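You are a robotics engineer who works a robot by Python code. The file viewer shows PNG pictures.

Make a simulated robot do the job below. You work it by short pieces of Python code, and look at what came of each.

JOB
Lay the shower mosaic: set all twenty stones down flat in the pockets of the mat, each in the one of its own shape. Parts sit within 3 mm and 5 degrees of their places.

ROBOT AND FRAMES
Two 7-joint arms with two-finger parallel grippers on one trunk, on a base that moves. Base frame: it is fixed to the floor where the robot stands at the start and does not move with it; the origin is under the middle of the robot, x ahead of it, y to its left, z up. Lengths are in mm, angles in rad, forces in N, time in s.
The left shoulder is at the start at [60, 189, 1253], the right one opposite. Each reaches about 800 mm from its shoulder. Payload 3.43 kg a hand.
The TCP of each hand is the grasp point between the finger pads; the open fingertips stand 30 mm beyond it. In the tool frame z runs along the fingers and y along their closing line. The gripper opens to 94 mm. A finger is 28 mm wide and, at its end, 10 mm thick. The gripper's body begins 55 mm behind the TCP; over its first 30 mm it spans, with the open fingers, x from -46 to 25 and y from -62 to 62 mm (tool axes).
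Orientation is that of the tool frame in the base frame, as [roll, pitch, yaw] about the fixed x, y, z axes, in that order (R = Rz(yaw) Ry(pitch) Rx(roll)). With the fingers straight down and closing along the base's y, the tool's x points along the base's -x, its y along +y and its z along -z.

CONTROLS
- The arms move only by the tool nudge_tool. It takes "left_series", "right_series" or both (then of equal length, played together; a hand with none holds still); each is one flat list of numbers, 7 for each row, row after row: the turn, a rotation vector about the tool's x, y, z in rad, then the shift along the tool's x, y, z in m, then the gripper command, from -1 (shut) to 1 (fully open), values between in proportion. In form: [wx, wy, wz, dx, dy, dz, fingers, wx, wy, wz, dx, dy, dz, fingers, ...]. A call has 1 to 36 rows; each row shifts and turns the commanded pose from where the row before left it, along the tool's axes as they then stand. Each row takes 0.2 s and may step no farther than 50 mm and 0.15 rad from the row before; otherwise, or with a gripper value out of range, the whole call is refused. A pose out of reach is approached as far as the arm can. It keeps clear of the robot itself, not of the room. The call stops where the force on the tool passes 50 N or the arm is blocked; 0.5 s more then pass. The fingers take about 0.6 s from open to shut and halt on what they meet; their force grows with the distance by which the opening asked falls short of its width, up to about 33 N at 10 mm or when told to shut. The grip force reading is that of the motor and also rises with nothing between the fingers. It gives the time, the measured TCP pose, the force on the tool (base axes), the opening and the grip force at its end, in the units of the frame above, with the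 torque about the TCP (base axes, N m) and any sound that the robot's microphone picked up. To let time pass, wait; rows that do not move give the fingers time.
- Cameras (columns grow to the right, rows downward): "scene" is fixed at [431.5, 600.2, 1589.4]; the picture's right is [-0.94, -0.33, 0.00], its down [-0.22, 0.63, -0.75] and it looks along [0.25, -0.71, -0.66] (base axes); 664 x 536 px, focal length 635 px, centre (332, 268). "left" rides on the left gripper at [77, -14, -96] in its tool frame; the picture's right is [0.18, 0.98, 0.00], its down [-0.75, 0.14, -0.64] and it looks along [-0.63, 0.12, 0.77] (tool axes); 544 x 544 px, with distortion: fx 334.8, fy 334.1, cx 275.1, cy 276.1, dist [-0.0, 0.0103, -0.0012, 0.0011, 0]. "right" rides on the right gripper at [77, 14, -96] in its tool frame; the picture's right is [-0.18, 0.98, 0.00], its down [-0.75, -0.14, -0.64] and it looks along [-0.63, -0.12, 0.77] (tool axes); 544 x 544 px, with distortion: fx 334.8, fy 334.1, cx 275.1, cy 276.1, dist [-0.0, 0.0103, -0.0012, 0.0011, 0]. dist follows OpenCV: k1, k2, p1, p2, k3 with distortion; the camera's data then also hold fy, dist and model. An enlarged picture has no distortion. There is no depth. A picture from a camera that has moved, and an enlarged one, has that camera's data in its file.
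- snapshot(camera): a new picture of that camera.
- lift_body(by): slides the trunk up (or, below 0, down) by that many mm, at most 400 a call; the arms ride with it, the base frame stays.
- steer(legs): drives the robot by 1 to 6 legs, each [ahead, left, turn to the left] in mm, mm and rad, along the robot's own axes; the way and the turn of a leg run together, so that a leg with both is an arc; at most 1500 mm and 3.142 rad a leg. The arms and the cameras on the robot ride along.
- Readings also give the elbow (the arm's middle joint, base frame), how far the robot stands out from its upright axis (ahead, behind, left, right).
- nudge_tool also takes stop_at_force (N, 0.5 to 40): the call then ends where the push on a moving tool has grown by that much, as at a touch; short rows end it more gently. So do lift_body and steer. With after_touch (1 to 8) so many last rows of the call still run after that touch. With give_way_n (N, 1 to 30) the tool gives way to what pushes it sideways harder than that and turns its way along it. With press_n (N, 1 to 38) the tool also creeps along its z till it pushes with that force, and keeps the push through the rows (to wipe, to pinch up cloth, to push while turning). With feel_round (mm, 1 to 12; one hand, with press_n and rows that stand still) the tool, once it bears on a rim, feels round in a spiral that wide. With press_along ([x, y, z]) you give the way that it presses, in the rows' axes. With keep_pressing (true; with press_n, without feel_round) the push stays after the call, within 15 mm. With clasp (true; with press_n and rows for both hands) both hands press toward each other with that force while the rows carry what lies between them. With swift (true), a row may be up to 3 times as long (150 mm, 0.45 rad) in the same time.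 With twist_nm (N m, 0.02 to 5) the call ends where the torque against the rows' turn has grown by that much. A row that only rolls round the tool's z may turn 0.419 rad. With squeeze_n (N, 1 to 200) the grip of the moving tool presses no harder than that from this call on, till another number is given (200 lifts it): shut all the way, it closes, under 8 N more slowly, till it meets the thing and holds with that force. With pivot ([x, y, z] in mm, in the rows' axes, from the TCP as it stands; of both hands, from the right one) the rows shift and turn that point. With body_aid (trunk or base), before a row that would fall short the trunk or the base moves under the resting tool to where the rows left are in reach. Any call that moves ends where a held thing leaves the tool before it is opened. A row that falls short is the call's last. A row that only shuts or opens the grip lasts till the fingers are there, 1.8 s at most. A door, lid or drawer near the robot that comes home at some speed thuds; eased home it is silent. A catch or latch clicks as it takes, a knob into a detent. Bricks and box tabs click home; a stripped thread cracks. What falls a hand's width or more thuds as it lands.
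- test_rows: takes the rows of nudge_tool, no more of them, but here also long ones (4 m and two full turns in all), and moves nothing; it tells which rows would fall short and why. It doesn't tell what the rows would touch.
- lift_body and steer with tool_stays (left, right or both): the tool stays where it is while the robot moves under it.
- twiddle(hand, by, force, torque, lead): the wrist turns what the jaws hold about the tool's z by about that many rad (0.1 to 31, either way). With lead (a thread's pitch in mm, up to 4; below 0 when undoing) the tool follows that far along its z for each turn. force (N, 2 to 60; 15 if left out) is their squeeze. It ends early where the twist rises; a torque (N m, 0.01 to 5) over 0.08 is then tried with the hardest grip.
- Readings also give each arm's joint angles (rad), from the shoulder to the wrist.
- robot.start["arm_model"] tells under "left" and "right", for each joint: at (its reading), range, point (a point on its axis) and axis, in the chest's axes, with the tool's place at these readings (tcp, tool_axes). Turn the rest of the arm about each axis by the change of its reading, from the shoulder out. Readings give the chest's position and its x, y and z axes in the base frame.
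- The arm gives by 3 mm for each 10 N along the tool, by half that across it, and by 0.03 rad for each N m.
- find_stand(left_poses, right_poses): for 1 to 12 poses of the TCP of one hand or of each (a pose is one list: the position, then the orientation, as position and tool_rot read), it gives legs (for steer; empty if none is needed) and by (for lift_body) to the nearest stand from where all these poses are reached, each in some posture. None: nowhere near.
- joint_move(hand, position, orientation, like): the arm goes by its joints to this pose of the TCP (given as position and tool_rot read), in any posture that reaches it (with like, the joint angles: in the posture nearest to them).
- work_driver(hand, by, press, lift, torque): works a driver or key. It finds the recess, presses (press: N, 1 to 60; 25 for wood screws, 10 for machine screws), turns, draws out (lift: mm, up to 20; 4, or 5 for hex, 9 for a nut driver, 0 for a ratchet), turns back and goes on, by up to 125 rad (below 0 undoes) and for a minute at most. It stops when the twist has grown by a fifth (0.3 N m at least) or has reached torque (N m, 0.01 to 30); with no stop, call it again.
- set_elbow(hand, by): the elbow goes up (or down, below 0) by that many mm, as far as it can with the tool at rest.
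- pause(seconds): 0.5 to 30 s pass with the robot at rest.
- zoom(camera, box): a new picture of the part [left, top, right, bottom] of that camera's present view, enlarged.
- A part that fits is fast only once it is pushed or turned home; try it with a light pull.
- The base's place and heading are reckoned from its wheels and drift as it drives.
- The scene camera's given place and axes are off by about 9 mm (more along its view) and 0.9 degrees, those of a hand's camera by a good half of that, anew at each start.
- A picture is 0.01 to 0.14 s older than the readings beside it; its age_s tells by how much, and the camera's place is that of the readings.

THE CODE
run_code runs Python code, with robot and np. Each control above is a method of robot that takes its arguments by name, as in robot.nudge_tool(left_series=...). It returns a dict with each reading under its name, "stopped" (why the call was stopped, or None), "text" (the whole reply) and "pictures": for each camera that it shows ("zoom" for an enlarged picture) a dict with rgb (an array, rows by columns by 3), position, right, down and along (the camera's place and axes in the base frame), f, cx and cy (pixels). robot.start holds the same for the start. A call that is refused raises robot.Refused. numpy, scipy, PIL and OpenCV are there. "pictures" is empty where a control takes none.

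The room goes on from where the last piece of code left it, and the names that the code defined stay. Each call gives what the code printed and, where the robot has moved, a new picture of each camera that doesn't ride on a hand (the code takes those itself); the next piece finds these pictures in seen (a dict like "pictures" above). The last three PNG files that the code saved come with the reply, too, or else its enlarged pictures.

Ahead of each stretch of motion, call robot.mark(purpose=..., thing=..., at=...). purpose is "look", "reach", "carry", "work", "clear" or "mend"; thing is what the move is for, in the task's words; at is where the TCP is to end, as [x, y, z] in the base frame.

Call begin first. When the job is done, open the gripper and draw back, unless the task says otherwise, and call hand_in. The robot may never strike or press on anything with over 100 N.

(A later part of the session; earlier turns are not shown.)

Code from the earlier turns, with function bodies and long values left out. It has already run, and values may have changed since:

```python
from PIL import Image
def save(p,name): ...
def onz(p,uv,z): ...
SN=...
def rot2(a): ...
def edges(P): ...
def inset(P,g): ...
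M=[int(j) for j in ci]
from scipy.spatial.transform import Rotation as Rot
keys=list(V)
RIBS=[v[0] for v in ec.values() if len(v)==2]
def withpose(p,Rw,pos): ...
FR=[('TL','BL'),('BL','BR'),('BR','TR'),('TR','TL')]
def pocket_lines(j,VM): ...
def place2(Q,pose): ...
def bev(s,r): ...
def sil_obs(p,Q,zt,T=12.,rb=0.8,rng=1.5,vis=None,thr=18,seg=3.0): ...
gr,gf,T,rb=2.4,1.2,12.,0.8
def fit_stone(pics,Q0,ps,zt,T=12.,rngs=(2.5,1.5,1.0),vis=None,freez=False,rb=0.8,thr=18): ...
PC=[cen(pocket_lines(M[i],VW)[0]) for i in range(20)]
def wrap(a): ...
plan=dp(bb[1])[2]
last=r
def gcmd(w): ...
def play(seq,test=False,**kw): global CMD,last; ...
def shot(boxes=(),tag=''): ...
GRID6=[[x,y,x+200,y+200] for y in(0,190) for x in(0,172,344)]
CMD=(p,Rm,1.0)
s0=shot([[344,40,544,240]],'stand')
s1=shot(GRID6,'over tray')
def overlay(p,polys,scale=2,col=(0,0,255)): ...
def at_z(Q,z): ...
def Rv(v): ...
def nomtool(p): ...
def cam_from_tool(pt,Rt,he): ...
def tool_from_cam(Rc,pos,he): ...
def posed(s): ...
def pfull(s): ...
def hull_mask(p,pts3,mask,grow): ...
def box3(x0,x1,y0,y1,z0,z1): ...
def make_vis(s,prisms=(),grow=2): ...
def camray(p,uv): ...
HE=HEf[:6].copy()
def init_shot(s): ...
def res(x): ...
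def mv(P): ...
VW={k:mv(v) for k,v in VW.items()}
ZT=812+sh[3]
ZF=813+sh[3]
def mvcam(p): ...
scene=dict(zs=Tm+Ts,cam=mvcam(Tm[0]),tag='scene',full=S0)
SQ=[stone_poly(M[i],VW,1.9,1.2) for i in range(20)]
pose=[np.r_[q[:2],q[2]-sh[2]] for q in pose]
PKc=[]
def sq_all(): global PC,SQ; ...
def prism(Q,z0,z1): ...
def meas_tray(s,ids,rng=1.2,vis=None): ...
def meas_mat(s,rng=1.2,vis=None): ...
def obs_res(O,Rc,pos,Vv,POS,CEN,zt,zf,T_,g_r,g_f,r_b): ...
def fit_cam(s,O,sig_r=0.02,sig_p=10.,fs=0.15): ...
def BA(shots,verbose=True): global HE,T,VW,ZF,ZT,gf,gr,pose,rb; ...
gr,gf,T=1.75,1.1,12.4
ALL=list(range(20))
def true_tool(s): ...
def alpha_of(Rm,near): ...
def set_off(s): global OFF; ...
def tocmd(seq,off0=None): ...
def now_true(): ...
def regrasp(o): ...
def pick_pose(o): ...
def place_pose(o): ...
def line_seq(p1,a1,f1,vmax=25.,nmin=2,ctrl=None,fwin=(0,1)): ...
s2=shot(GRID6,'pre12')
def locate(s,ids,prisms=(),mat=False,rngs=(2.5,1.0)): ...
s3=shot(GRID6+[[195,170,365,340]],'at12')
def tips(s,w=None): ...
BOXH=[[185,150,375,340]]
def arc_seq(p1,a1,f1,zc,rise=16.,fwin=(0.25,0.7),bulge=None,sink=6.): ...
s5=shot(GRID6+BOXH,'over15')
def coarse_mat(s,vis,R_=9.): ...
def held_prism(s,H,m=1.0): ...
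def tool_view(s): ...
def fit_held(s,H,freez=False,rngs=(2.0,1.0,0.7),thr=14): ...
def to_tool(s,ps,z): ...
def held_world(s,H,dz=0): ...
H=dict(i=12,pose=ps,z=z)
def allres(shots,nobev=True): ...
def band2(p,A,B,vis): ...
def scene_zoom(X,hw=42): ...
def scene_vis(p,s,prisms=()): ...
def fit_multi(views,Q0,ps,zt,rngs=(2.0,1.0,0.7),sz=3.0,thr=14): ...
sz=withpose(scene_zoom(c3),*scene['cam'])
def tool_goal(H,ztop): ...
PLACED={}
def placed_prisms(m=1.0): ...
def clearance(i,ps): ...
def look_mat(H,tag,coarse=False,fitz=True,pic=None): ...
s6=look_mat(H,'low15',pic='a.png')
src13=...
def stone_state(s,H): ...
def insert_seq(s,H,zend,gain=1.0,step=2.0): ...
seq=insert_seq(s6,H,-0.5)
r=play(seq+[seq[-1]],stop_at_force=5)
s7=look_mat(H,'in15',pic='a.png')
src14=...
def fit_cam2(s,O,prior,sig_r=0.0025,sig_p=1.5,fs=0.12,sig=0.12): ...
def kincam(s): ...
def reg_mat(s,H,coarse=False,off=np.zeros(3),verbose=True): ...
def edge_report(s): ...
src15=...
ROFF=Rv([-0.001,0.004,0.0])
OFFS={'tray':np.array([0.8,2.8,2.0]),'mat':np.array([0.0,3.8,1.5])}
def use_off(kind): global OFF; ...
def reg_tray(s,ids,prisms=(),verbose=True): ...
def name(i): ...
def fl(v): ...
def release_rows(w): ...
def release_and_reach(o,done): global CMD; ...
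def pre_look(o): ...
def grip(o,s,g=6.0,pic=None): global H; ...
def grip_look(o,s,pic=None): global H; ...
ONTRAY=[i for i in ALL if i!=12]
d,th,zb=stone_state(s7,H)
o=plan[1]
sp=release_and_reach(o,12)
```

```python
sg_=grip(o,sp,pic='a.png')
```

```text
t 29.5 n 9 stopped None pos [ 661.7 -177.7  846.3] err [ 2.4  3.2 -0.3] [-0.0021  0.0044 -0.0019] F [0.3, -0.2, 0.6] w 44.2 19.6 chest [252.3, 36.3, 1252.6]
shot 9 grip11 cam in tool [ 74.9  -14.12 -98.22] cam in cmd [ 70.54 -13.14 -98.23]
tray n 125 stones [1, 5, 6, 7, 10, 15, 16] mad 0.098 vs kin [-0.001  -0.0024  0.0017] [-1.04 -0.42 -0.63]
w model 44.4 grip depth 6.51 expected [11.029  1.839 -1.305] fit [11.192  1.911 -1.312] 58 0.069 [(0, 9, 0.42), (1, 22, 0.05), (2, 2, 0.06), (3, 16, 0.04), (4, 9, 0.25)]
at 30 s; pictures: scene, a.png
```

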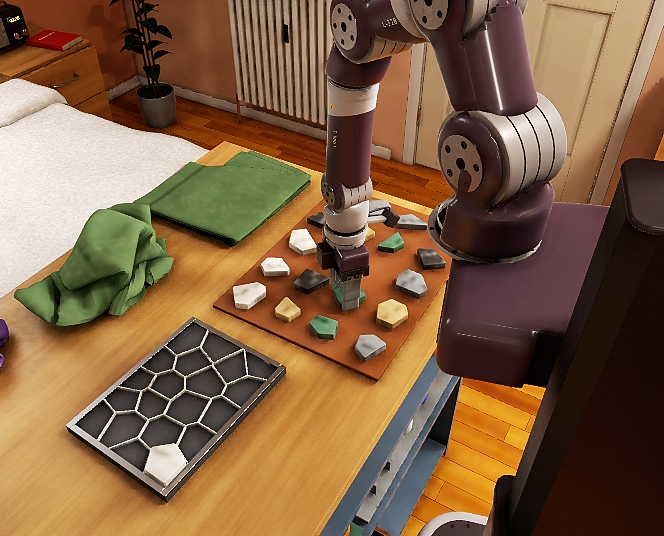

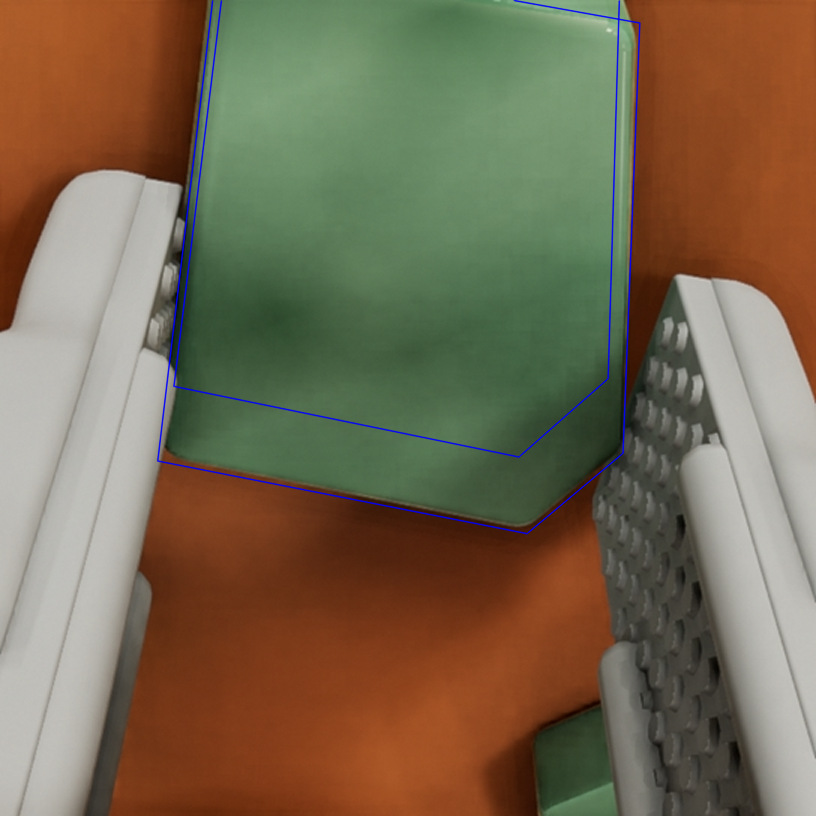

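```python
src16='''
def fit_multi(views,Q0,ps,zt,rngs=(2.0,1.0,0.6),sz=0.7,sxy=1.0,sth=0.02,st=0.004,thr=14):
    p0=np.array(ps,float);N0,D0,l0=edges(Q0);x=np.r_[p0,0,0,0]
    for rng in rngs:
        O=[]
        for nv,(pics,vis) in enumerate(views):
            for p in pics:
                for n,bot,s,uv in sil_obs(p,place2(Q0,x[:3]),zt+x[3],T,rb,rng=rng,vis=vis,thr=thr):
                    k=np.argmax(N0@rot2(x[2]).T@n);z=zt-T*bot
                    O.append((k,s,*onz(p,uv,z)[:2],*((onz(p,uv,z+1)-onz(p,uv,z))[:2]),nv,bot))
        if len(O)<4: return None
        O=np.array(O);k=O[:,0].astype(int);grp=k+10*O[:,6].astype(int)
        wt=np.array([min(1,np.sqrt(4/(grp==g).sum())) for g in grp])
        def raw(x):
            D=O[:,2:4]-x[:2];dz=x[3]+D@x[4:6]
            return ((D+O[:,4:6]*dz[:,None]-(O[:,7]*T)[:,None]*x[4:6])*(N0[k]@rot2(x[2]).T)).sum(1)-(D0[k]-bev(O[:,1],rb))
        Pw=np.diag([1/sxy,1/sxy,1/sth,1/sz,1/st,1/st]);xp=np.r_[p0,0,0,0]
        for it in range(20):
            r=raw(x);c=0.13*max(1,2*rng*0.7**it);w=wt/np.sqrt(1+(r/c)**2)/0.15
            J=np.stack([(raw(x+np.eye(6)[q]*1e-5)-r)/1e-5 for q in range(6)],1)*w[:,None]
            Hs=J.T@J+Pw@Pw;x=x-np.linalg.solve(Hs,J.T@(r*w)+Pw@Pw@(x-xp))
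    r=raw(x)
    return dict(pose=x[:3],z=zt+x[3],tilt=x[4:6],sig=np.sqrt(np.diag(np.linalg.inv(Hs))),n=len(O),mad=round(float(np.median(abs(r))),3),per=[(int(a),int((grp==a).sum()),round(float(np.median(r[grp==a])),2)) for a in np.unique(grp)])
def look_mat(H,tag,coarse=False,pic=None,sz=0.7,sxy=0.6):
    s=shot(GRID6+BOXH,tag);reg_mat(s,H,coarse)
    p,Rm=true_tool(s);print('tool',p.round(2),'tilt',Rm[:2,2].round(4),'off',(p-CMD[0]).round(2))
    c3,th=held_world(s,H);z_=withpose(scene_zoom(c3),*scene['cam']);s['sz']=z_
    hid=[P for P in placed_prisms(0.5) if (P.mean(0)-c3)[:2]@(z_['position']-c3)[:2]>0] if c3[2]-T<ZF+T else []
    sv=scene_vis(z_,s,hid);i=H['i']
    f=fit_multi([(posed(s),make_vis(s,grow=1)),([z_],sv)],SQ[i],np.r_[c3[:2],th],c3[2],sz=sz,sxy=sxy,sth=0.012);s['f']=f
    ps,z=to_tool(s,f['pose'],f['z']);print('held',f['n'],f['mad'],f['per'],'\\n  in tool',ps.round(3),round(z,2),'was',H['pose'].round(3),round(H['z'],2),'sig',f['sig'][:4].round(3),'tilt',f['tilt'].round(4))
    s['H']=dict(i=i,pose=ps,z=z);d,th,zb=stone_state(s,H)
    print('STONE by fit',(f['pose'][:2]-PC[i]).round(2),'deg %.2f'%np.degrees(wrap(f['pose'][2])),'zb %.2f'%(f['z']-T-ZF),'| by grip',d.round(2),'deg %.2f zb %.2f'%(np.degrees(th),zb))
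    if pic:
        Q=place2(SQ[i],f['pose']);L_=[at_z(Q,f['z']),at_z(Q,f['z']-T)]+[(at_z(np.array([VW[a],VW[b]]),ZF+4.2),(255,0,0)) for a,b in RIBS+FR]
        a=overlay(pfull(s),L_,1.5);b=overlay(z_,L_,1.1);im=np.zeros((590,816+730,3),np.uint8);im[:,:816]=a[:590];im[:b.shape[0],816:816+b.shape[1]]=b[:590,:730]
        Image.fromarray(im).save(pic)
    return s
def carry(o,pic=None):
    global OFF
    use_off('tray');p0=now_true()[0];start_off=OFF[0].copy()
    pg,ag=tool_goal(H,ZF+T+5.5+T);a0=o['ab']+np.pi;ag=a0+wrap(ag-a0)
    seq=tocmd(arc_seq(pg+start_off-OFFS['mat'],ag,CMD[2],892))
    t=play(seq,test=True)
    if 'every row' not in t: print(t);return None
    robot.mark(purpose='carry',thing=name(o['i']),at=fl(pg-[0,0,T+5.5]))
    r=play(seq+[seq[-1]] if len(seq)<36 else seq)
    if r['stopped']: return None
    s=look_mat(H,'over%d'%o['i'],coarse=True,pic=pic);OFFS['mat']=0.5*OFFS['mat']+0.5*(true_tool(s)[0]-CMD[0]);return s
def lower(s,H,zend=6.5,pic=None):
    d,th,zb=stone_state(s,H);c,_=held_world(s,H);p,Rm=true_tool(s);Rz=Rv([0,0,-th])
    dp=(Rz@(p-c)+c-p)-np.r_[d,0];Rq=Rz@CMD[1];dz=np.array([0,0,zend-zb])
    seq=[(CMD[0]+dp*a+dz*b,Rq,CMD[2]) for a,b in((0.7,0.08),(1,0.25),(1,0.55),(1,0.85),(1,1),(1,1))]
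    r=play(seq,stop_at_force=6)
    return look_mat(H,'low%d'%H['i'],pic=pic,sz=0.3,sxy=0.3)
'''
exec(src16)
so_=carry(o,'a.png')
```

```text
t 35.1 n 23 stopped None pos [765.7 104.3 870.6] err [ 3.9  2.2 -0.6] [-0.005   0.0044  0.0041] F [0.3, -0.5, -0.5] w 44.2 20.1 chest [251.8, 38.6, 1251.8]
shot 10 over11 cam in tool [ 75.55 -14.66 -97.51] cam in cmd [ 79.24 -11.49 -96.45]
coarse (np.float32(56.154644), array([ 0.25, -2.  ,  0.  ]))
mat n 145 ribs 113 mad 0.068 vs kin [-0.0017  0.0014  0.0021] [-0.04  0.91  0.52]
tool [765.49 103.4  872.46] tilt [-0.0013 -0.0029] off [3.68 1.34 1.22]
held 78 0.081 [(0, 9, -0.04), (1, 22, 0.08), (2, 4, 0.62), (3, 12, 0.58), (4, 9, 0.44), (10, 7, 0.01), (13, 6, -0.09), (14, 9, 0.07)] 
  in tool [10.795  2.429 -1.309] -23.96 was [11.192  1.911 -1.312] -23.49 sig [0.084 0.113 0.005 0.133] tilt [-0.0004 -0.0037]
STONE by fit [ 2.99 -2.78] deg 0.41 zb 17.82 | by grip [ 3.58 -2.56] deg 0.26 zb 18.29
at 35 s; pictures: scene, a.png
```

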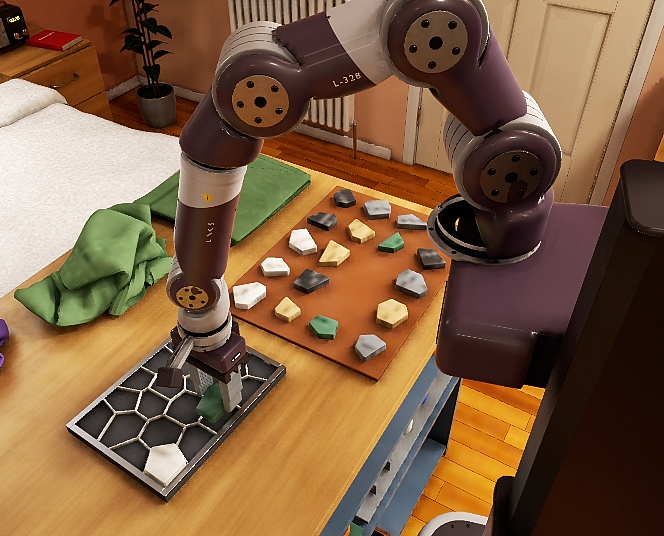

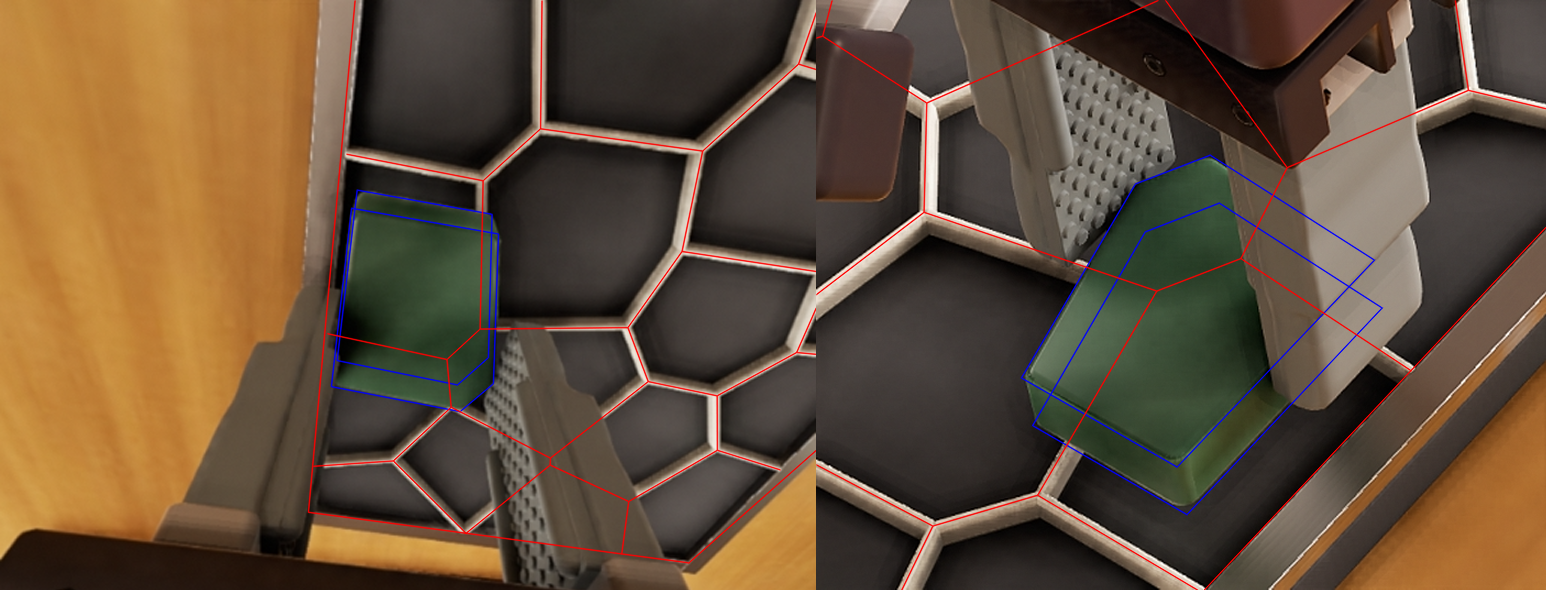

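```python
edge_report(so_)
KEY=[scene,s1,s0,s2,s3,s5,s6,s7,sp,so_]
BA(KEY);BA(KEY);edge_report(so_)
def refit(s,H,**kw):
    c3,th=held_world(s,H);z_=withpose(s['sz'],*scene['cam']);sv=scene_vis(z_,s);i=H['i']
    for nm,views in(('both',[(posed(s),make_vis(s,grow=1)),([z_],sv)]),('hand',[(posed(s),make_vis(s,grow=1))]),('scene',[([z_],sv)])):
        f=fit_multi(views,SQ[i],np.r_[c3[:2],th],c3[2],**kw)
        if f: print(nm,to_tool(s,f['pose'],f['z']),f['per'],f['tilt'].round(4))
refit(so_,H,sz=2,sxy=2)
f=so_['f'];Q=place2(SQ[11],f['pose'])
zz=withpose(robot.zoom(camera='left',box=[205,110,385,290])['pictures']['zoom'],*so_['cam'])
Image.fromarray(overlay(zz,[at_z(Q,f['z']),at_z(Q,f['z']-T)],2)).save('a.png');Image.fromarray(overlay(zz,[],2)).save('b.png')
```

```text
[('TR-TL', 9, -0.05), ('BR-TR', 11, -0.4), ('BL-BR', 12, -0.1), ('d-t', 5, 0.2), ('f-v', 1, 0.16), ('f-J', 20, -0.24), ('q-y', 8, 0.1), ('s-r', 4, 0.07), ('s-w', 4, 0.12), ('t-s', 5, -0.14), ('u-t', 4, 0.05), ('v2-w', 1, 0.02), ('w-x', 4, -0.07), ('x-y', 3, 0.07), ('x-G', 3, 0.06), ('y-z', 4, -0.03), ('z-A', 4, 0.07), ('z-E', 9, -0.03), ('E-D', 8, 0.01), ('F-i', 7, -0.02), ('F-E', 2, 0.06), ('J-g', 5, 0.0), ('J-I', 12, -0.06)]
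  scene 1879 mad 0.067 
  over tray 554 mad 0.051 (array([ 0.0012, -0.0006,  0.0008]), array([-0.04,  0.13,  0.37]))
  stand 153 mad 0.095 (array([ 0.0011,  0.0019, -0.0006]), array([0.48, 0.24, 0.12]))
  pre12 313 mad 0.051 (array([-0.0007, -0.0003, -0.0005]), array([-0.54, -0.11,  0.48]))
  at12 259 mad 0.041 (array([-0.0001, -0.0005, -0.0013]), array([ 0.02, -0.31,  0.04]))
  over15 88 mad 0.028 (array([ 0.0007, -0.    ,  0.0018]), array([-0.55,  0.22, -0.26]))
  low15 61 mad 0.017 (array([-0.0005,  0.0003, -0.0004]), array([0.98, 0.53, 0.13]))
  in15 59 mad 0.024 (array([-0.0015,  0.0002, -0.0008]), array([-0.87, -0.78, -0.91]))
  pre11 283 mad 0.078 (array([ 0.0004, -0.0006, -0.0009]), array([ 0.27,  0.02, -0.33]))
  over11 145 mad 0.056 (array([-0.0014,  0.0014,  0.0016]), array([0.19, 0.27, 0.35]))
ZT ZF T gr gf rb [824.805 817.378  13.247   1.839   1.03    1.419] [2.021 2.035 0.121 0.023 0.034 0.115]
HE [ 8.80000e-03 -1.50000e-03 -3.50000e-03  7.47838e+01 -1.44755e+01
 -8.93158e+01] [7.0000e-04 8.0000e-04 1.3000e-03 2.5830e-01 2.5480e-01 1.9968e+00]
mat [181.71 247.71 181.7  247.72]
  scene 1879 mad 0.067 
  over tray 554 mad 0.051 (array([ 0.0012, -0.0006,  0.0008]), array([-0.04,  0.11,  0.37]))
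  stand 153 mad 0.095 (array([ 0.0011,  0.0019, -0.0006]), array([0.47, 0.25, 0.12]))
  pre12 313 mad 0.050 (array([-0.0008, -0.0003, -0.0005]), array([-0.55, -0.12,  0.49]))
  at12 259 mad 0.041 (array([-0.0001, -0.0005, -0.0013]), array([ 0.01, -0.32,  0.06]))
  over15 88 mad 0.028 (array([ 0.0006, -0.    ,  0.0018]), array([-0.53,  0.19, -0.27]))
  low15 61 mad 0.017 (array([-0.0005,  0.0003, -0.0004]), array([1.  , 0.5 , 0.13]))
  in15 59 mad 0.024 (array([-0.0016,  0.0002, -0.0008]), array([-0.86, -0.81, -0.92]))
  pre11 283 mad 0.074 (array([ 0.0004, -0.0006, -0.0009]), array([ 0.27,  0.03, -0.32]))
  over11 145 mad 0.057 (array([-0.0014,  0.0014,  0.0016]), array([0.22, 0.21, 0.34]))
ZT ZF T gr gf rb [824.818 817.372  13.244   1.839   1.029   1.418] [2.021 2.035 0.121 0.023 0.034 0.115]
HE [ 8.80000e-03 -1.50000e-03 -3.40000e-03  7.48005e+01 -1.44748e+01
 -8.93126e+01] [7.0000e-04 8.0000e-04 1.3000e-03 2.5830e-01 2.5480e-01 1.9968e+00]
mat [181.7  247.7  181.69 247.7 ]
[('TR-TL', 9, -0.03), ('BR-TR', 11, -0.32), ('BL-BR', 12, -0.08), ('d-t', 5, 0.13), ('f-v', 1, 0.19), ('f-J', 20, -0.22), ('q-y', 8, 0.04), ('s-r', 4, 0.1), ('s-w', 4, 0.08), ('t-s', 5, -0.12), ('u-t', 4, 0.09), ('v2-w', 1, 0.04), ('w-x', 4, -0.08), ('x-y', 3, 0.06), ('x-G', 3, 0.05), ('y-z', 4, -0.03), ('z-A', 4, 0.1), ('z-E', 9, 0.01), ('E-D', 8, 0.01), ('F-i', 7, -0.0), ('F-E', 2, 0.02), ('J-g', 5, -0.02), ('J-I', 12, -0.01)]
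both (array([10.69812397,  2.11016054, -1.29457055]), np.float64(-23.915198629754958)) [(0, 9, 0.02), (1, 22, 0.07), (2, 4, 0.1), (3, 18, 0.53), (4, 9, 0.59), (10, 7, 0.07), (13, 6, -0.2), (14, 9, 0.22)] [ 0.0015 -0.004 ]
hand (array([11.65079429,  2.23446043, -1.31061033]), np.float64(-22.48346223114189)) [(0, 9, 0.01), (1, 22, 0.01), (2, 2, 0.0), (3, 16, 0.04), (4, 9, -0.0)] [0.0004 0.0004]
scene (array([10.6303075 ,  2.22568544, -1.3123986 ]), np.float64(-24.34181944728378)) [(0, 7, -0.04), (3, 6, -0.08), (4, 9, 0.04)] [-0.0001 -0.0004]
at 35 s; pictures: a.png, b.png
```

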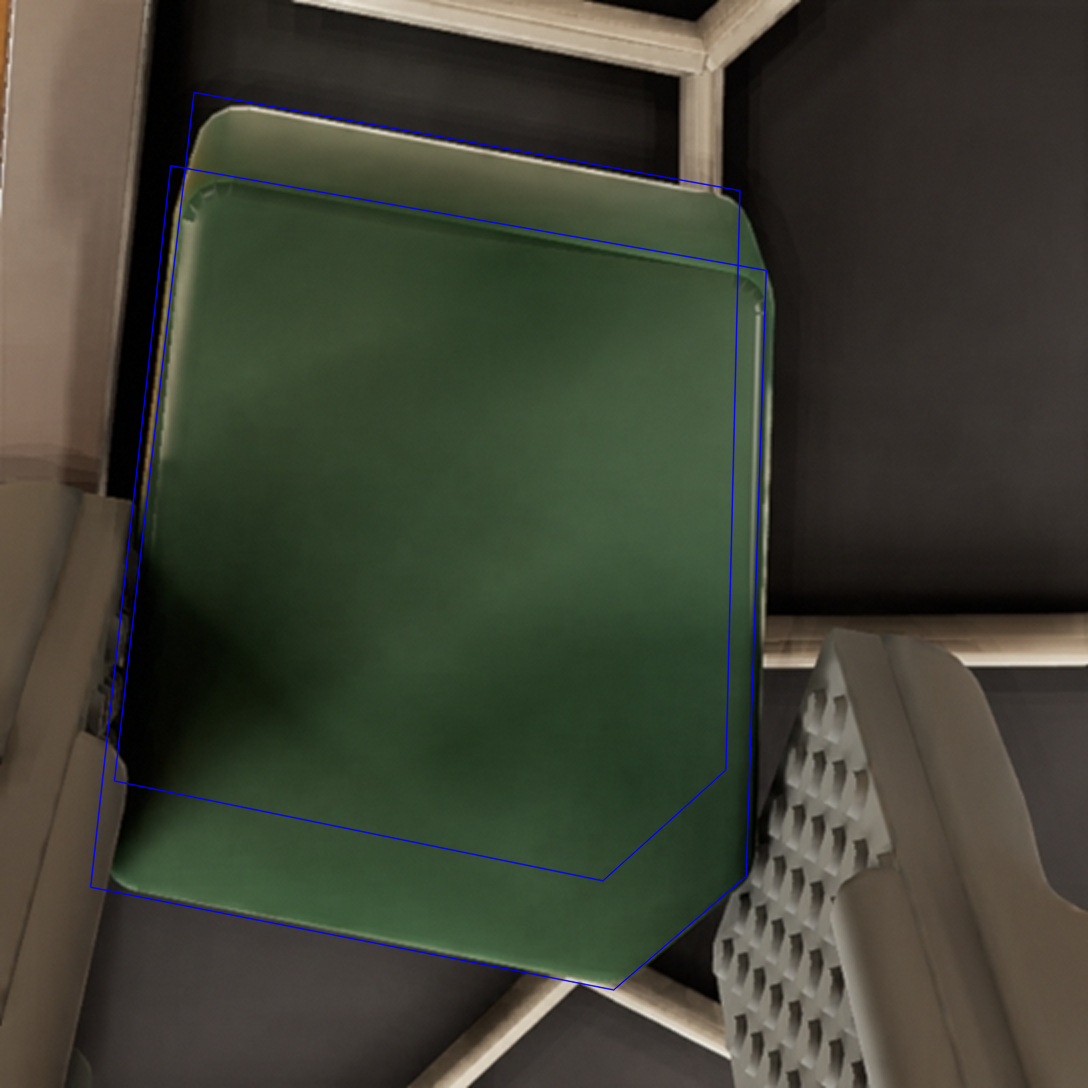

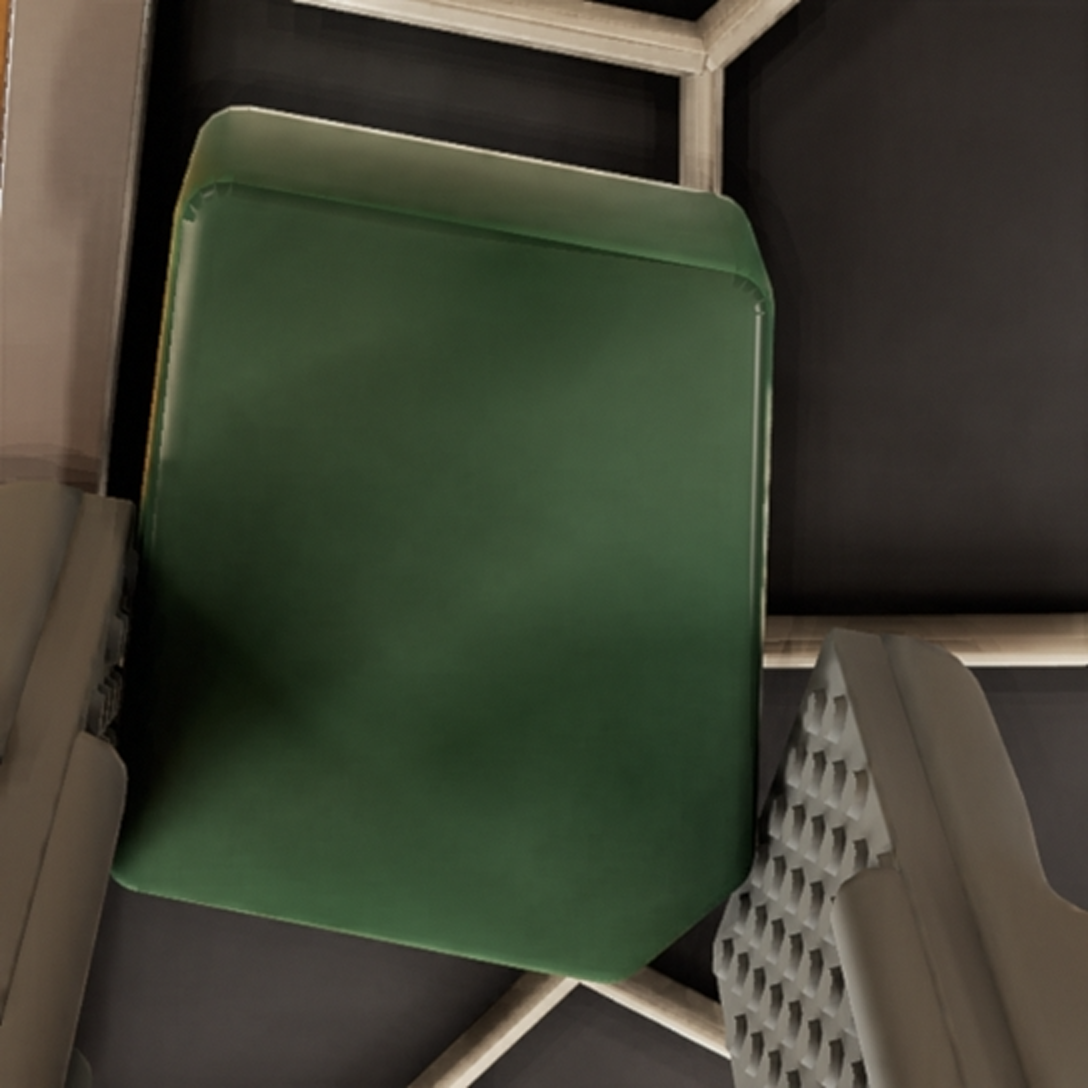

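```python
src17='''
def fit_multi(views,Q0,ps,zt,rngs=(2.0,1.0,0.6),sz=0.7,sxy=1.0,sth=0.02,st=0.004,thr=14):
    p0=np.array(ps,float);N0,D0,l0=edges(Q0);x=np.r_[p0,0,0,0,0.1,0.0];xp=x.copy()
    for rng in rngs:
        O=[]
        for nv,(pics,vis) in enumerate(views):
            for p in pics:
                for n,bot,s,uv in sil_obs(p,place2(inset(Q0,-x[6+nv]),x[:3]),zt+x[3],T,rb,rng=rng,vis=vis,thr=thr):
                    k=np.argmax(N0@rot2(x[2]).T@n);z=zt-T*bot
                    O.append((k,s,*onz(p,uv,z)[:2],*((onz(p,uv,z+1)-onz(p,uv,z))[:2]),nv,bot))
        if len(O)<4: return None
        O=np.array(O);k=O[:,0].astype(int);nv=O[:,6].astype(int);grp=k+10*nv
        wt=np.array([min(1,np.sqrt(4/(grp==g).sum())) for g in grp])
        def raw(x):
            D=O[:,2:4]-x[:2];dz=x[3]+D@x[4:6]
            return ((D+O[:,4:6]*dz[:,None]-(O[:,7]*T)[:,None]*x[4:6])*(N0[k]@rot2(x[2]).T)).sum(1)-(D0[k]+x[6+nv]-bev(O[:,1],rb))
        Pw=np.diag([1/sxy,1/sxy,1/sth,1/sz,1/st,1/st,1/0.2,1/0.12])
        for it in range(20):
            r=raw(x);c=0.13*max(1,2*rng*0.7**it);w=wt/np.sqrt(1+(r/c)**2)/0.15
            J=np.stack([(raw(x+np.eye(8)[q]*1e-5)-r)/1e-5 for q in range(8)],1)*w[:,None]
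            Hs=J.T@J+Pw@Pw;x=x-np.linalg.solve(Hs,J.T@(r*w)+Pw@Pw@(x-xp))
    r=raw(x)
    return dict(pose=x[:3],z=zt+x[3],tilt=np.r_[x[4:8]],sig=np.sqrt(np.diag(np.linalg.inv(Hs))),n=len(O),mad=round(float(np.median(abs(r))),3),per=[(int(a),int((grp==a).sum()),round(float(np.median(r[grp==a])),2)) for a in np.unique(grp)])
'''
exec(src17)
refit(so_,H,sz=1,sxy=1)
H12=dict(i=12,pose=np.array([-0.609,2.851,1.312]),z=-24.87);s5['sz']=sz if isinstance(sz,dict) else None
refit(s5,H12,sz=1,sxy=1);refit(s6,H12,sz=1,sxy=1)
zf_=withpose(scene_zoom(np.r_[VW['f'],ZF+4],20),*scene['cam'])
Image.fromarray(overlay(zf_,[(at_z(np.array([VW[a],VW[b]]),ZF+4.2),(255,0,0)) for a,b in RIBS+FR],1.5)).save('a.png')
```

```text
both (array([10.51700505,  1.99282652, -1.31084186]), np.float64(-24.65174479386184)) [(0, 9, -0.04), (1, 22, 0.04), (2, 2, 0.07), (3, 16, 0.01), (4, 10, 0.06), (10, 7, 0.02), (13, 6, -0.06), (14, 9, 0.04)] [-1.000e-04 -2.900e-03  4.479e-01 -2.520e-02]
hand (array([11.25643763,  2.1354477 , -1.31104498]), np.float64(-23.238768305999145)) [(0, 9, 0.0), (1, 22, 0.0), (2, 2, 0.01), (3, 14, -0.01), (4, 10, -0.01)] [0.0003 0.     0.1683 0.    ]
scene (array([10.93376004,  2.52979963, -1.31142971]), np.float64(-23.8456226460887)) [(0, 7, -0.0), (3, 6, -0.03), (4, 9, -0.0)] [ 0.0001 -0.0005 -0.064   0.    ]
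both (array([-0.74093974,  2.76623149,  1.31070697]), np.float64(-24.953138670000833)) [(0, 20, 0.02), (1, 20, -0.04), (2, 18, 0.05), (4, 22, 0.01), (10, 9, 0.04), (14, 11, -0.01)] [ 0.0009  0.0009  0.0581 -0.0053]
hand (array([-0.72110914,  2.84556059,  1.31246688]), np.float64(-24.87723611193564)) [(0, 20, 0.0), (1, 20, -0.02), (2, 18, 0.0), (4, 22, -0.06)] [0.0002 0.0002 0.0665 0.    ]
scene (array([-0.60060206,  2.70954486,  1.30595435]), np.float64(-24.910562965151172)) [(0, 9, -0.0), (4, 11, -0.0)] [0.     0.0002 0.1016 0.    ]
both (array([-0.76338064,  2.7971786 ,  1.30999037]), np.float64(-25.05996104669757)) [(0, 20, -0.5), (1, 20, -0.06), (2, 18, 0.03), (4, 22, 0.32), (10, 9, 0.07), (14, 11, -0.07)] [ 0.0011  0.0004  0.042  -0.0122]
hand (array([-0.73652568,  2.99253856,  1.31035211]), np.float64(-24.82027322701992)) [(0, 20, -0.51), (1, 20, 0.02), (2, 18, -0.01), (4, 22, 0.02)] [ 0.0009 -0.0005  0.1101  0.    ]
scene (array([-0.63471192,  2.65634408,  1.30429733]), np.float64(-24.94575228612647)) [(0, 9, -0.0), (4, 11, 0.0)] [0.     0.0002 0.1042 0.    ]
at 35 s; pictures: a.png
```

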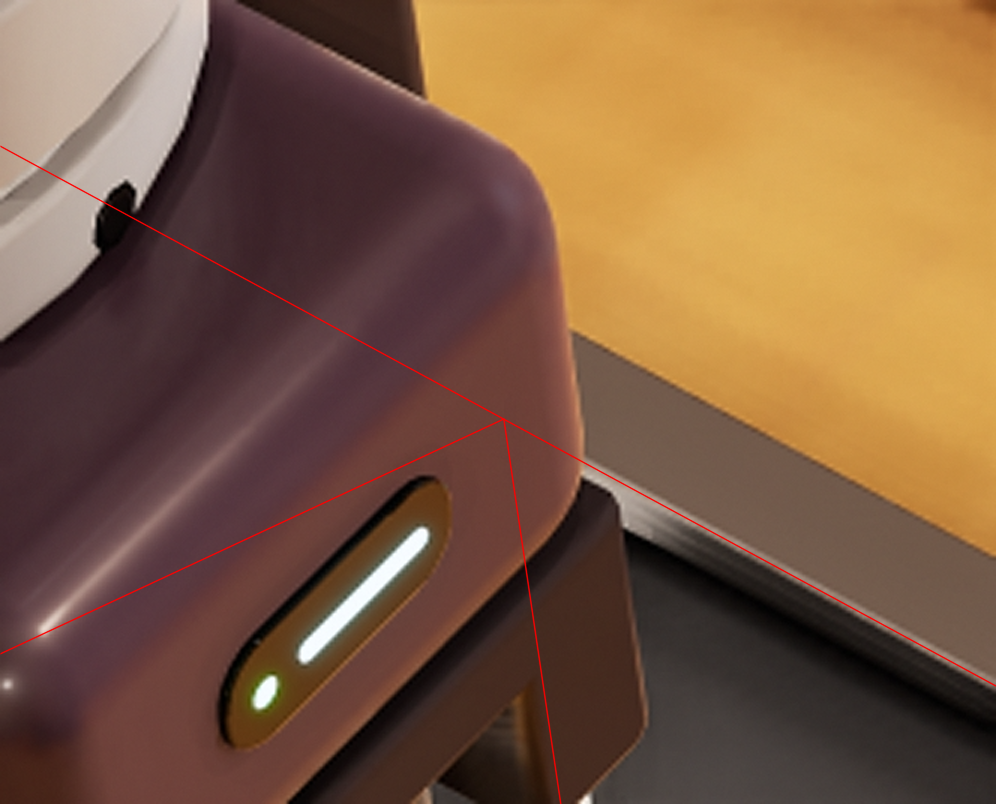

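```python
def stone_study(i,shots):
    rows=[];y=[];w=[];P=PKc[M[i]];ne=len(P);N0=pocket_lines(M[i],VW)[1]@rot2(pose[i][2]).T
    for s in shots:
        O=s['O'];O=O[O[:,0]==i]
        if not len(O): continue
        r,t=obs_res(O,*s['cam'],np.array([VW[k] for k in keys]),np.array(pose),np.array(PC),ZT,ZF,T,gr,gf,rb)
        for o_,rr in zip(O,r):
            k=P.index(keys[int(o_[1])]);v=np.zeros(ne+1);v[k]=1;v[ne]=-o_[5]*(1-o_[3]);rows.append(v);y.append(rr)
    A=np.array(rows);y=np.array(y);x=np.zeros(ne+1)
    for it in range(20):
        w=1/np.sqrt(1+((y-A@x)/0.1)**2)/0.25;Hs=(A*w[:,None]).T@(A*w[:,None])+np.diag([1/0.3**2]*ne+[1/1.5**2]);x=np.linalg.solve(Hs,(A*w[:,None]).T@(y*w))
    isf=pocket_lines(M[i],VW)[4]
    print(i,'dT %.2f +- %.2f'%(x[-1],np.sqrt(np.linalg.inv(Hs)[-1,-1])),[('%s%s'%(P[k],'F' if isf[k] else ''),round(float(x[k]),2)) for k in range(ne)])
for i in ALL: stone_study(i,[scene,s0,s1,s2,s3,sp])
```

```text
0 dT 0.03 +- 0.22 [('G', 0.04), ('H', 0.06), ('I', -0.04), ('v2', 0.01), ('w', 0.07), ('x', -0.02)]
1 dT 0.05 +- 0.10 [('A', -0.04), ('z', -0.07), ('y', 0.04), ('q', -0.01), ('p', -0.02), ('o', 0.0)]
2 dT -0.04 +- 0.09 [('t', 0.03), ('u', -0.04), ('eF', -0.19), ('TRF', -0.02), ('d', 0.02)]
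3 dT -0.04 +- 0.17 [('jF', -0.02), ('i', 0.04), ('F', -0.07), ('E', -0.03), ('D', 0.07)]
4 dT -0.08 +- 0.17 [('y', 0.01), ('x', 0.07), ('w', -0.06), ('s', -0.11), ('r', 0.03), ('q', -0.1)]
5 dT -0.24 +- 0.12 [('p', 0.03), ('q', -0.03), ('r', -0.02), ('cF', 0.07), ('b', 0.12)]
6 dT -0.10 +- 0.11 [('I', 0.06), ('J', 0.07), ('f', 0.04), ('v', 0.0), ('v2', 0.13)]
7 dT 0.30 +- 0.11 [('v', -0.2), ('fF', -0.28), ('e', -0.0), ('u', -0.01)]
8 dT 0.09 +- 0.17 [('hF', 0.0), ('g', -0.21), ('J', 0.06), ('I', 0.17), ('H', -0.03)]
9 dT -0.07 +- 0.18 [('E', -0.21), ('F', -0.01), ('G', -0.01), ('x', -0.04), ('y', 0.02), ('z', 0.1)]
10 dT 0.01 +- 0.07 [('n', 0.0), ('o', -0.02), ('p', 0.0), ('bF', -0.04), ('a', -0.0)]
11 dT 0.04 +- 0.06 [('iF', 0.0), ('h', -0.01), ('H', 0.09), ('G', 0.01), ('F', -0.01)]
12 dT 0.01 +- 0.14 [('BLF', 0.0), ('j', 0.01), ('D', 0.04), ('C', 0.02), ('kF', 0.01)]
13 dT 0.05 +- 0.13 [('k', -0.05), ('C', -0.18), ('B', -0.05), ('lF', -0.08)]
14 dT 0.03 +- 0.08 [('gF', 0.01), ('BRF', -0.0), ('f', 0.0), ('J', -0.05)]
15 dT 0.02 +- 0.08 [('r', -0.02), ('s', -0.08), ('t', -0.01), ('dF', -0.07), ('c', -0.03)]
16 dT -0.12 +- 0.11 [('C', 0.06), ('D', 0.07), ('E', 0.05), ('z', 0.21), ('A', 0.12), ('B', 0.06)]
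17 dT 0.09 +- 0.12 [('l', -0.05), ('B', -0.06), ('A', -0.1), ('o', 0.03), ('n', -0.0), ('mF', -0.0)]
18 dT 0.03 +- 0.08 [('m', -0.05), ('n', -0.07), ('aF', -0.23), ('TLF', -0.03)]
19 dT -0.09 +- 0.12 [('w', 0.04), ('v2', 0.0), ('v', 0.05), ('u', -0.08), ('t', 0.0), ('s', -0.11)]
at 35 s; pictures: none, as the robot has not moved
```

```python
src17=src17.replace("x=np.r_[p0,0,0,0,0.1,0.0]","x=np.r_[p0,0,0,0,0.08,0.0,0,0]").replace("D=O[:,2:4]-x[:2];","D=O[:,2:4]-x[:2]+nv[:,None]*x[8:10];").replace("1/0.2,1/0.12])","1/0.12,1/0.12,1/0.2,1/0.2])").replace("np.eye(8)","np.eye(10)").replace("range(8)","range(10)").replace("x[4:8]","x[4:10]")
exec(src17)
refit(so_,H,sz=0.6,sxy=1)
c3,th=held_world(so_,H);z_=withpose(so_['sz'],*scene['cam'])
f=fit_multi([(posed(so_),make_vis(so_,grow=1)),([z_],scene_vis(z_,so_))],SQ[11],np.r_[c3[:2],th],c3[2],sz=0.6,sxy=0.6)
H['pose'],H['z']=to_tool(so_,f['pose'],f['z']);print(H)
sl_=lower(so_,H,pic='a.png')
```

```text
both (array([10.93876187,  2.10059633, -1.3102845 ]), np.float64(-23.865288211221287)) [(0, 9, -0.0), (1, 22, 0.04), (2, 2, 0.08), (3, 16, 0.03), (4, 10, 0.04), (10, 7, 0.01), (13, 6, -0.07), (14, 9, 0.02)] [ 0.     -0.0027  0.2675 -0.0562  0.3421 -0.0679]
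hand (array([11.28393024,  2.14489381, -1.31104527]), np.float64(-23.180452426028943)) [(0, 9, 0.01), (1, 22, -0.0), (2, 2, 0.02), (3, 14, 0.02), (4, 10, -0.0)] [ 4.000e-04 -1.000e-04  1.516e-01  0.000e+00  0.000e+00  0.000e+00]
scene (array([10.96722296,  2.62544696, -1.31245398]), np.float64(-23.684236335386554)) [(0, 7, -0.01), (3, 6, -0.05), (4, 9, 0.01)] [-0.0001 -0.0005 -0.0358  0.      0.      0.    ]
{'i': 11, 'pose': array([10.94711725,  2.10585964, -1.31049186]), 'z': np.float64(-23.84922032679842)}
t 36.7 n 6 stopped None pos [762.3 108.1 859.5] err [ 3.8  3.3 -0.4] [-0.005   0.0045  0.    ] F [-1.0, 0.3, -1.1] w 44.2 19.4 chest [251.8, 38.6, 1251.8]
shot 11 low11 cam in tool [ 75.46 -14.42 -98.31] cam in cmd [ 80.24 -11.3  -97.46]
mat n 114 ribs 92 mad 0.051 vs kin [-0.0008 -0.      0.0004] [ 0.04 -0.44 -0.49]
tool [762.02 106.03 861.23] tilt [-0.003  -0.0037] off [3.54 1.25 1.3 ]
held 75 0.041 [(0, 9, -0.64), (1, 22, 0.04), (2, 2, 0.02), (3, 10, 0.49), (4, 10, 0.02), (10, 7, 0.01), (13, 6, -0.07), (14, 9, 0.02)] 
  in tool [10.947  2.045 -1.311] -23.89 was [10.947  2.106 -1.31 ] -23.85 sig [0.092 0.135 0.004 0.215] tilt [-0.0008 -0.0031  0.2741 -0.0281  0.2873 -0.1926]
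STONE by fit [-0.16  0.23] deg -0.27 zb 6.68 | by grip [-0.26  0.2 ] deg -0.26 zb 6.72
at 37 s; pictures: scene, a.png
```

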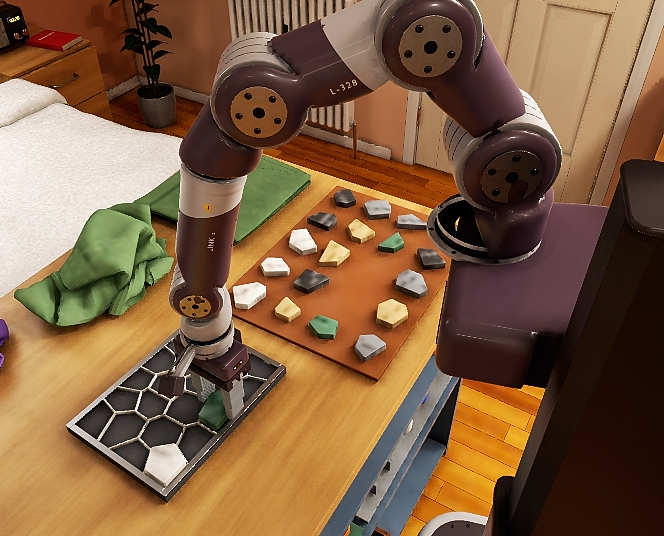

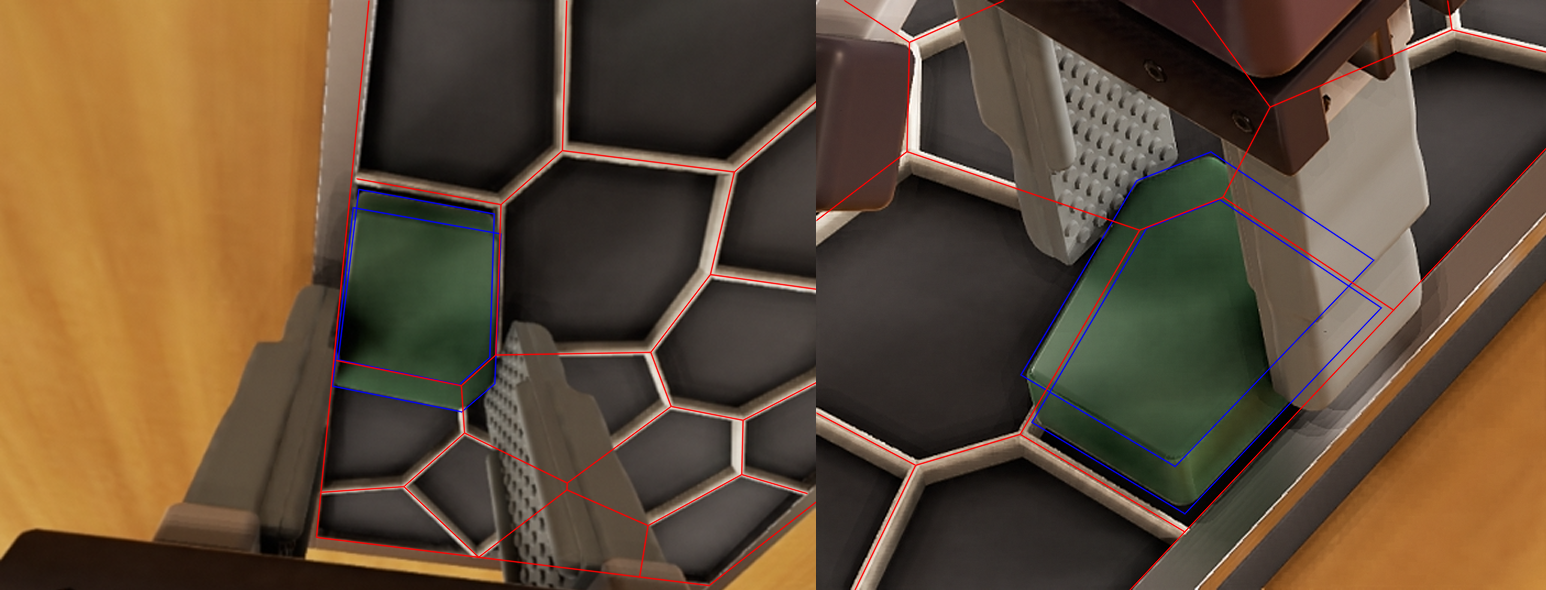

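```python
src18='''
def insert(s,H,zend=-0.5,pic=None,force=5):
    d,th,zb=stone_state(s,H)
    seq=insert_seq(s,H,zend,gain=0.7 if np.linalg.norm(d)>0.4 or abs(th)>0.008 else 0.0)
    r=play(seq+[seq[-1]],stop_at_force=force)
    s2=look_mat(H,'in%d'%H['i'],pic=pic,sz=0.2,sxy=0.2);d,th,zb=stone_state(s2,H);s2['state']=(d,th,zb)
    return s2
'''
exec(src18)
si_=insert(sl_,H,pic='a.png')
```

```text
from [-0.26  0.2 ] deg -0.26 zb 6.72
t 38.1 n 6 stopped None pos [761.6 107.  853.2] err [3.1 2.2 0.5] [-0.0021  0.0037  0.    ] F [0.4, -1.3, 1.3] w 44.2 19.5 chest [251.4, 38.3, 1251.9]
shot 12 in11 cam in tool [ 77.66 -13.49 -98.29] cam in cmd [ 80.91 -10.75 -98.57]
mat n 92 ribs 80 mad 0.050 vs kin [-0.0016 -0.0004  0.0024] [-0.51 -1.19 -1.46]
tool [762.36 105.91 854.05] tilt [-0.0015 -0.0024] off [3.88 1.13 1.34]
held 69 0.071 [(0, 9, -0.09), (1, 22, 0.05), (2, 2, -0.08), (3, 8, 0.09), (4, 9, -0.02), (10, 7, -0.05), (13, 5, -0.08), (14, 7, 0.66)] 
  in tool [10.774  1.766 -1.316] -23.78 was [10.947  2.106 -1.31 ] -23.85 sig [0.064 0.104 0.004 0.158] tilt [-0.0021 -0.0009  0.0383 -0.1358  0.0643 -0.0121]
STONE by fit [ 0.43 -0.1 ] deg -0.54 zb -0.38 | by grip [0.13 0.13] deg -0.23 zb -0.45
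at 38 s; pictures: scene, a.png
```

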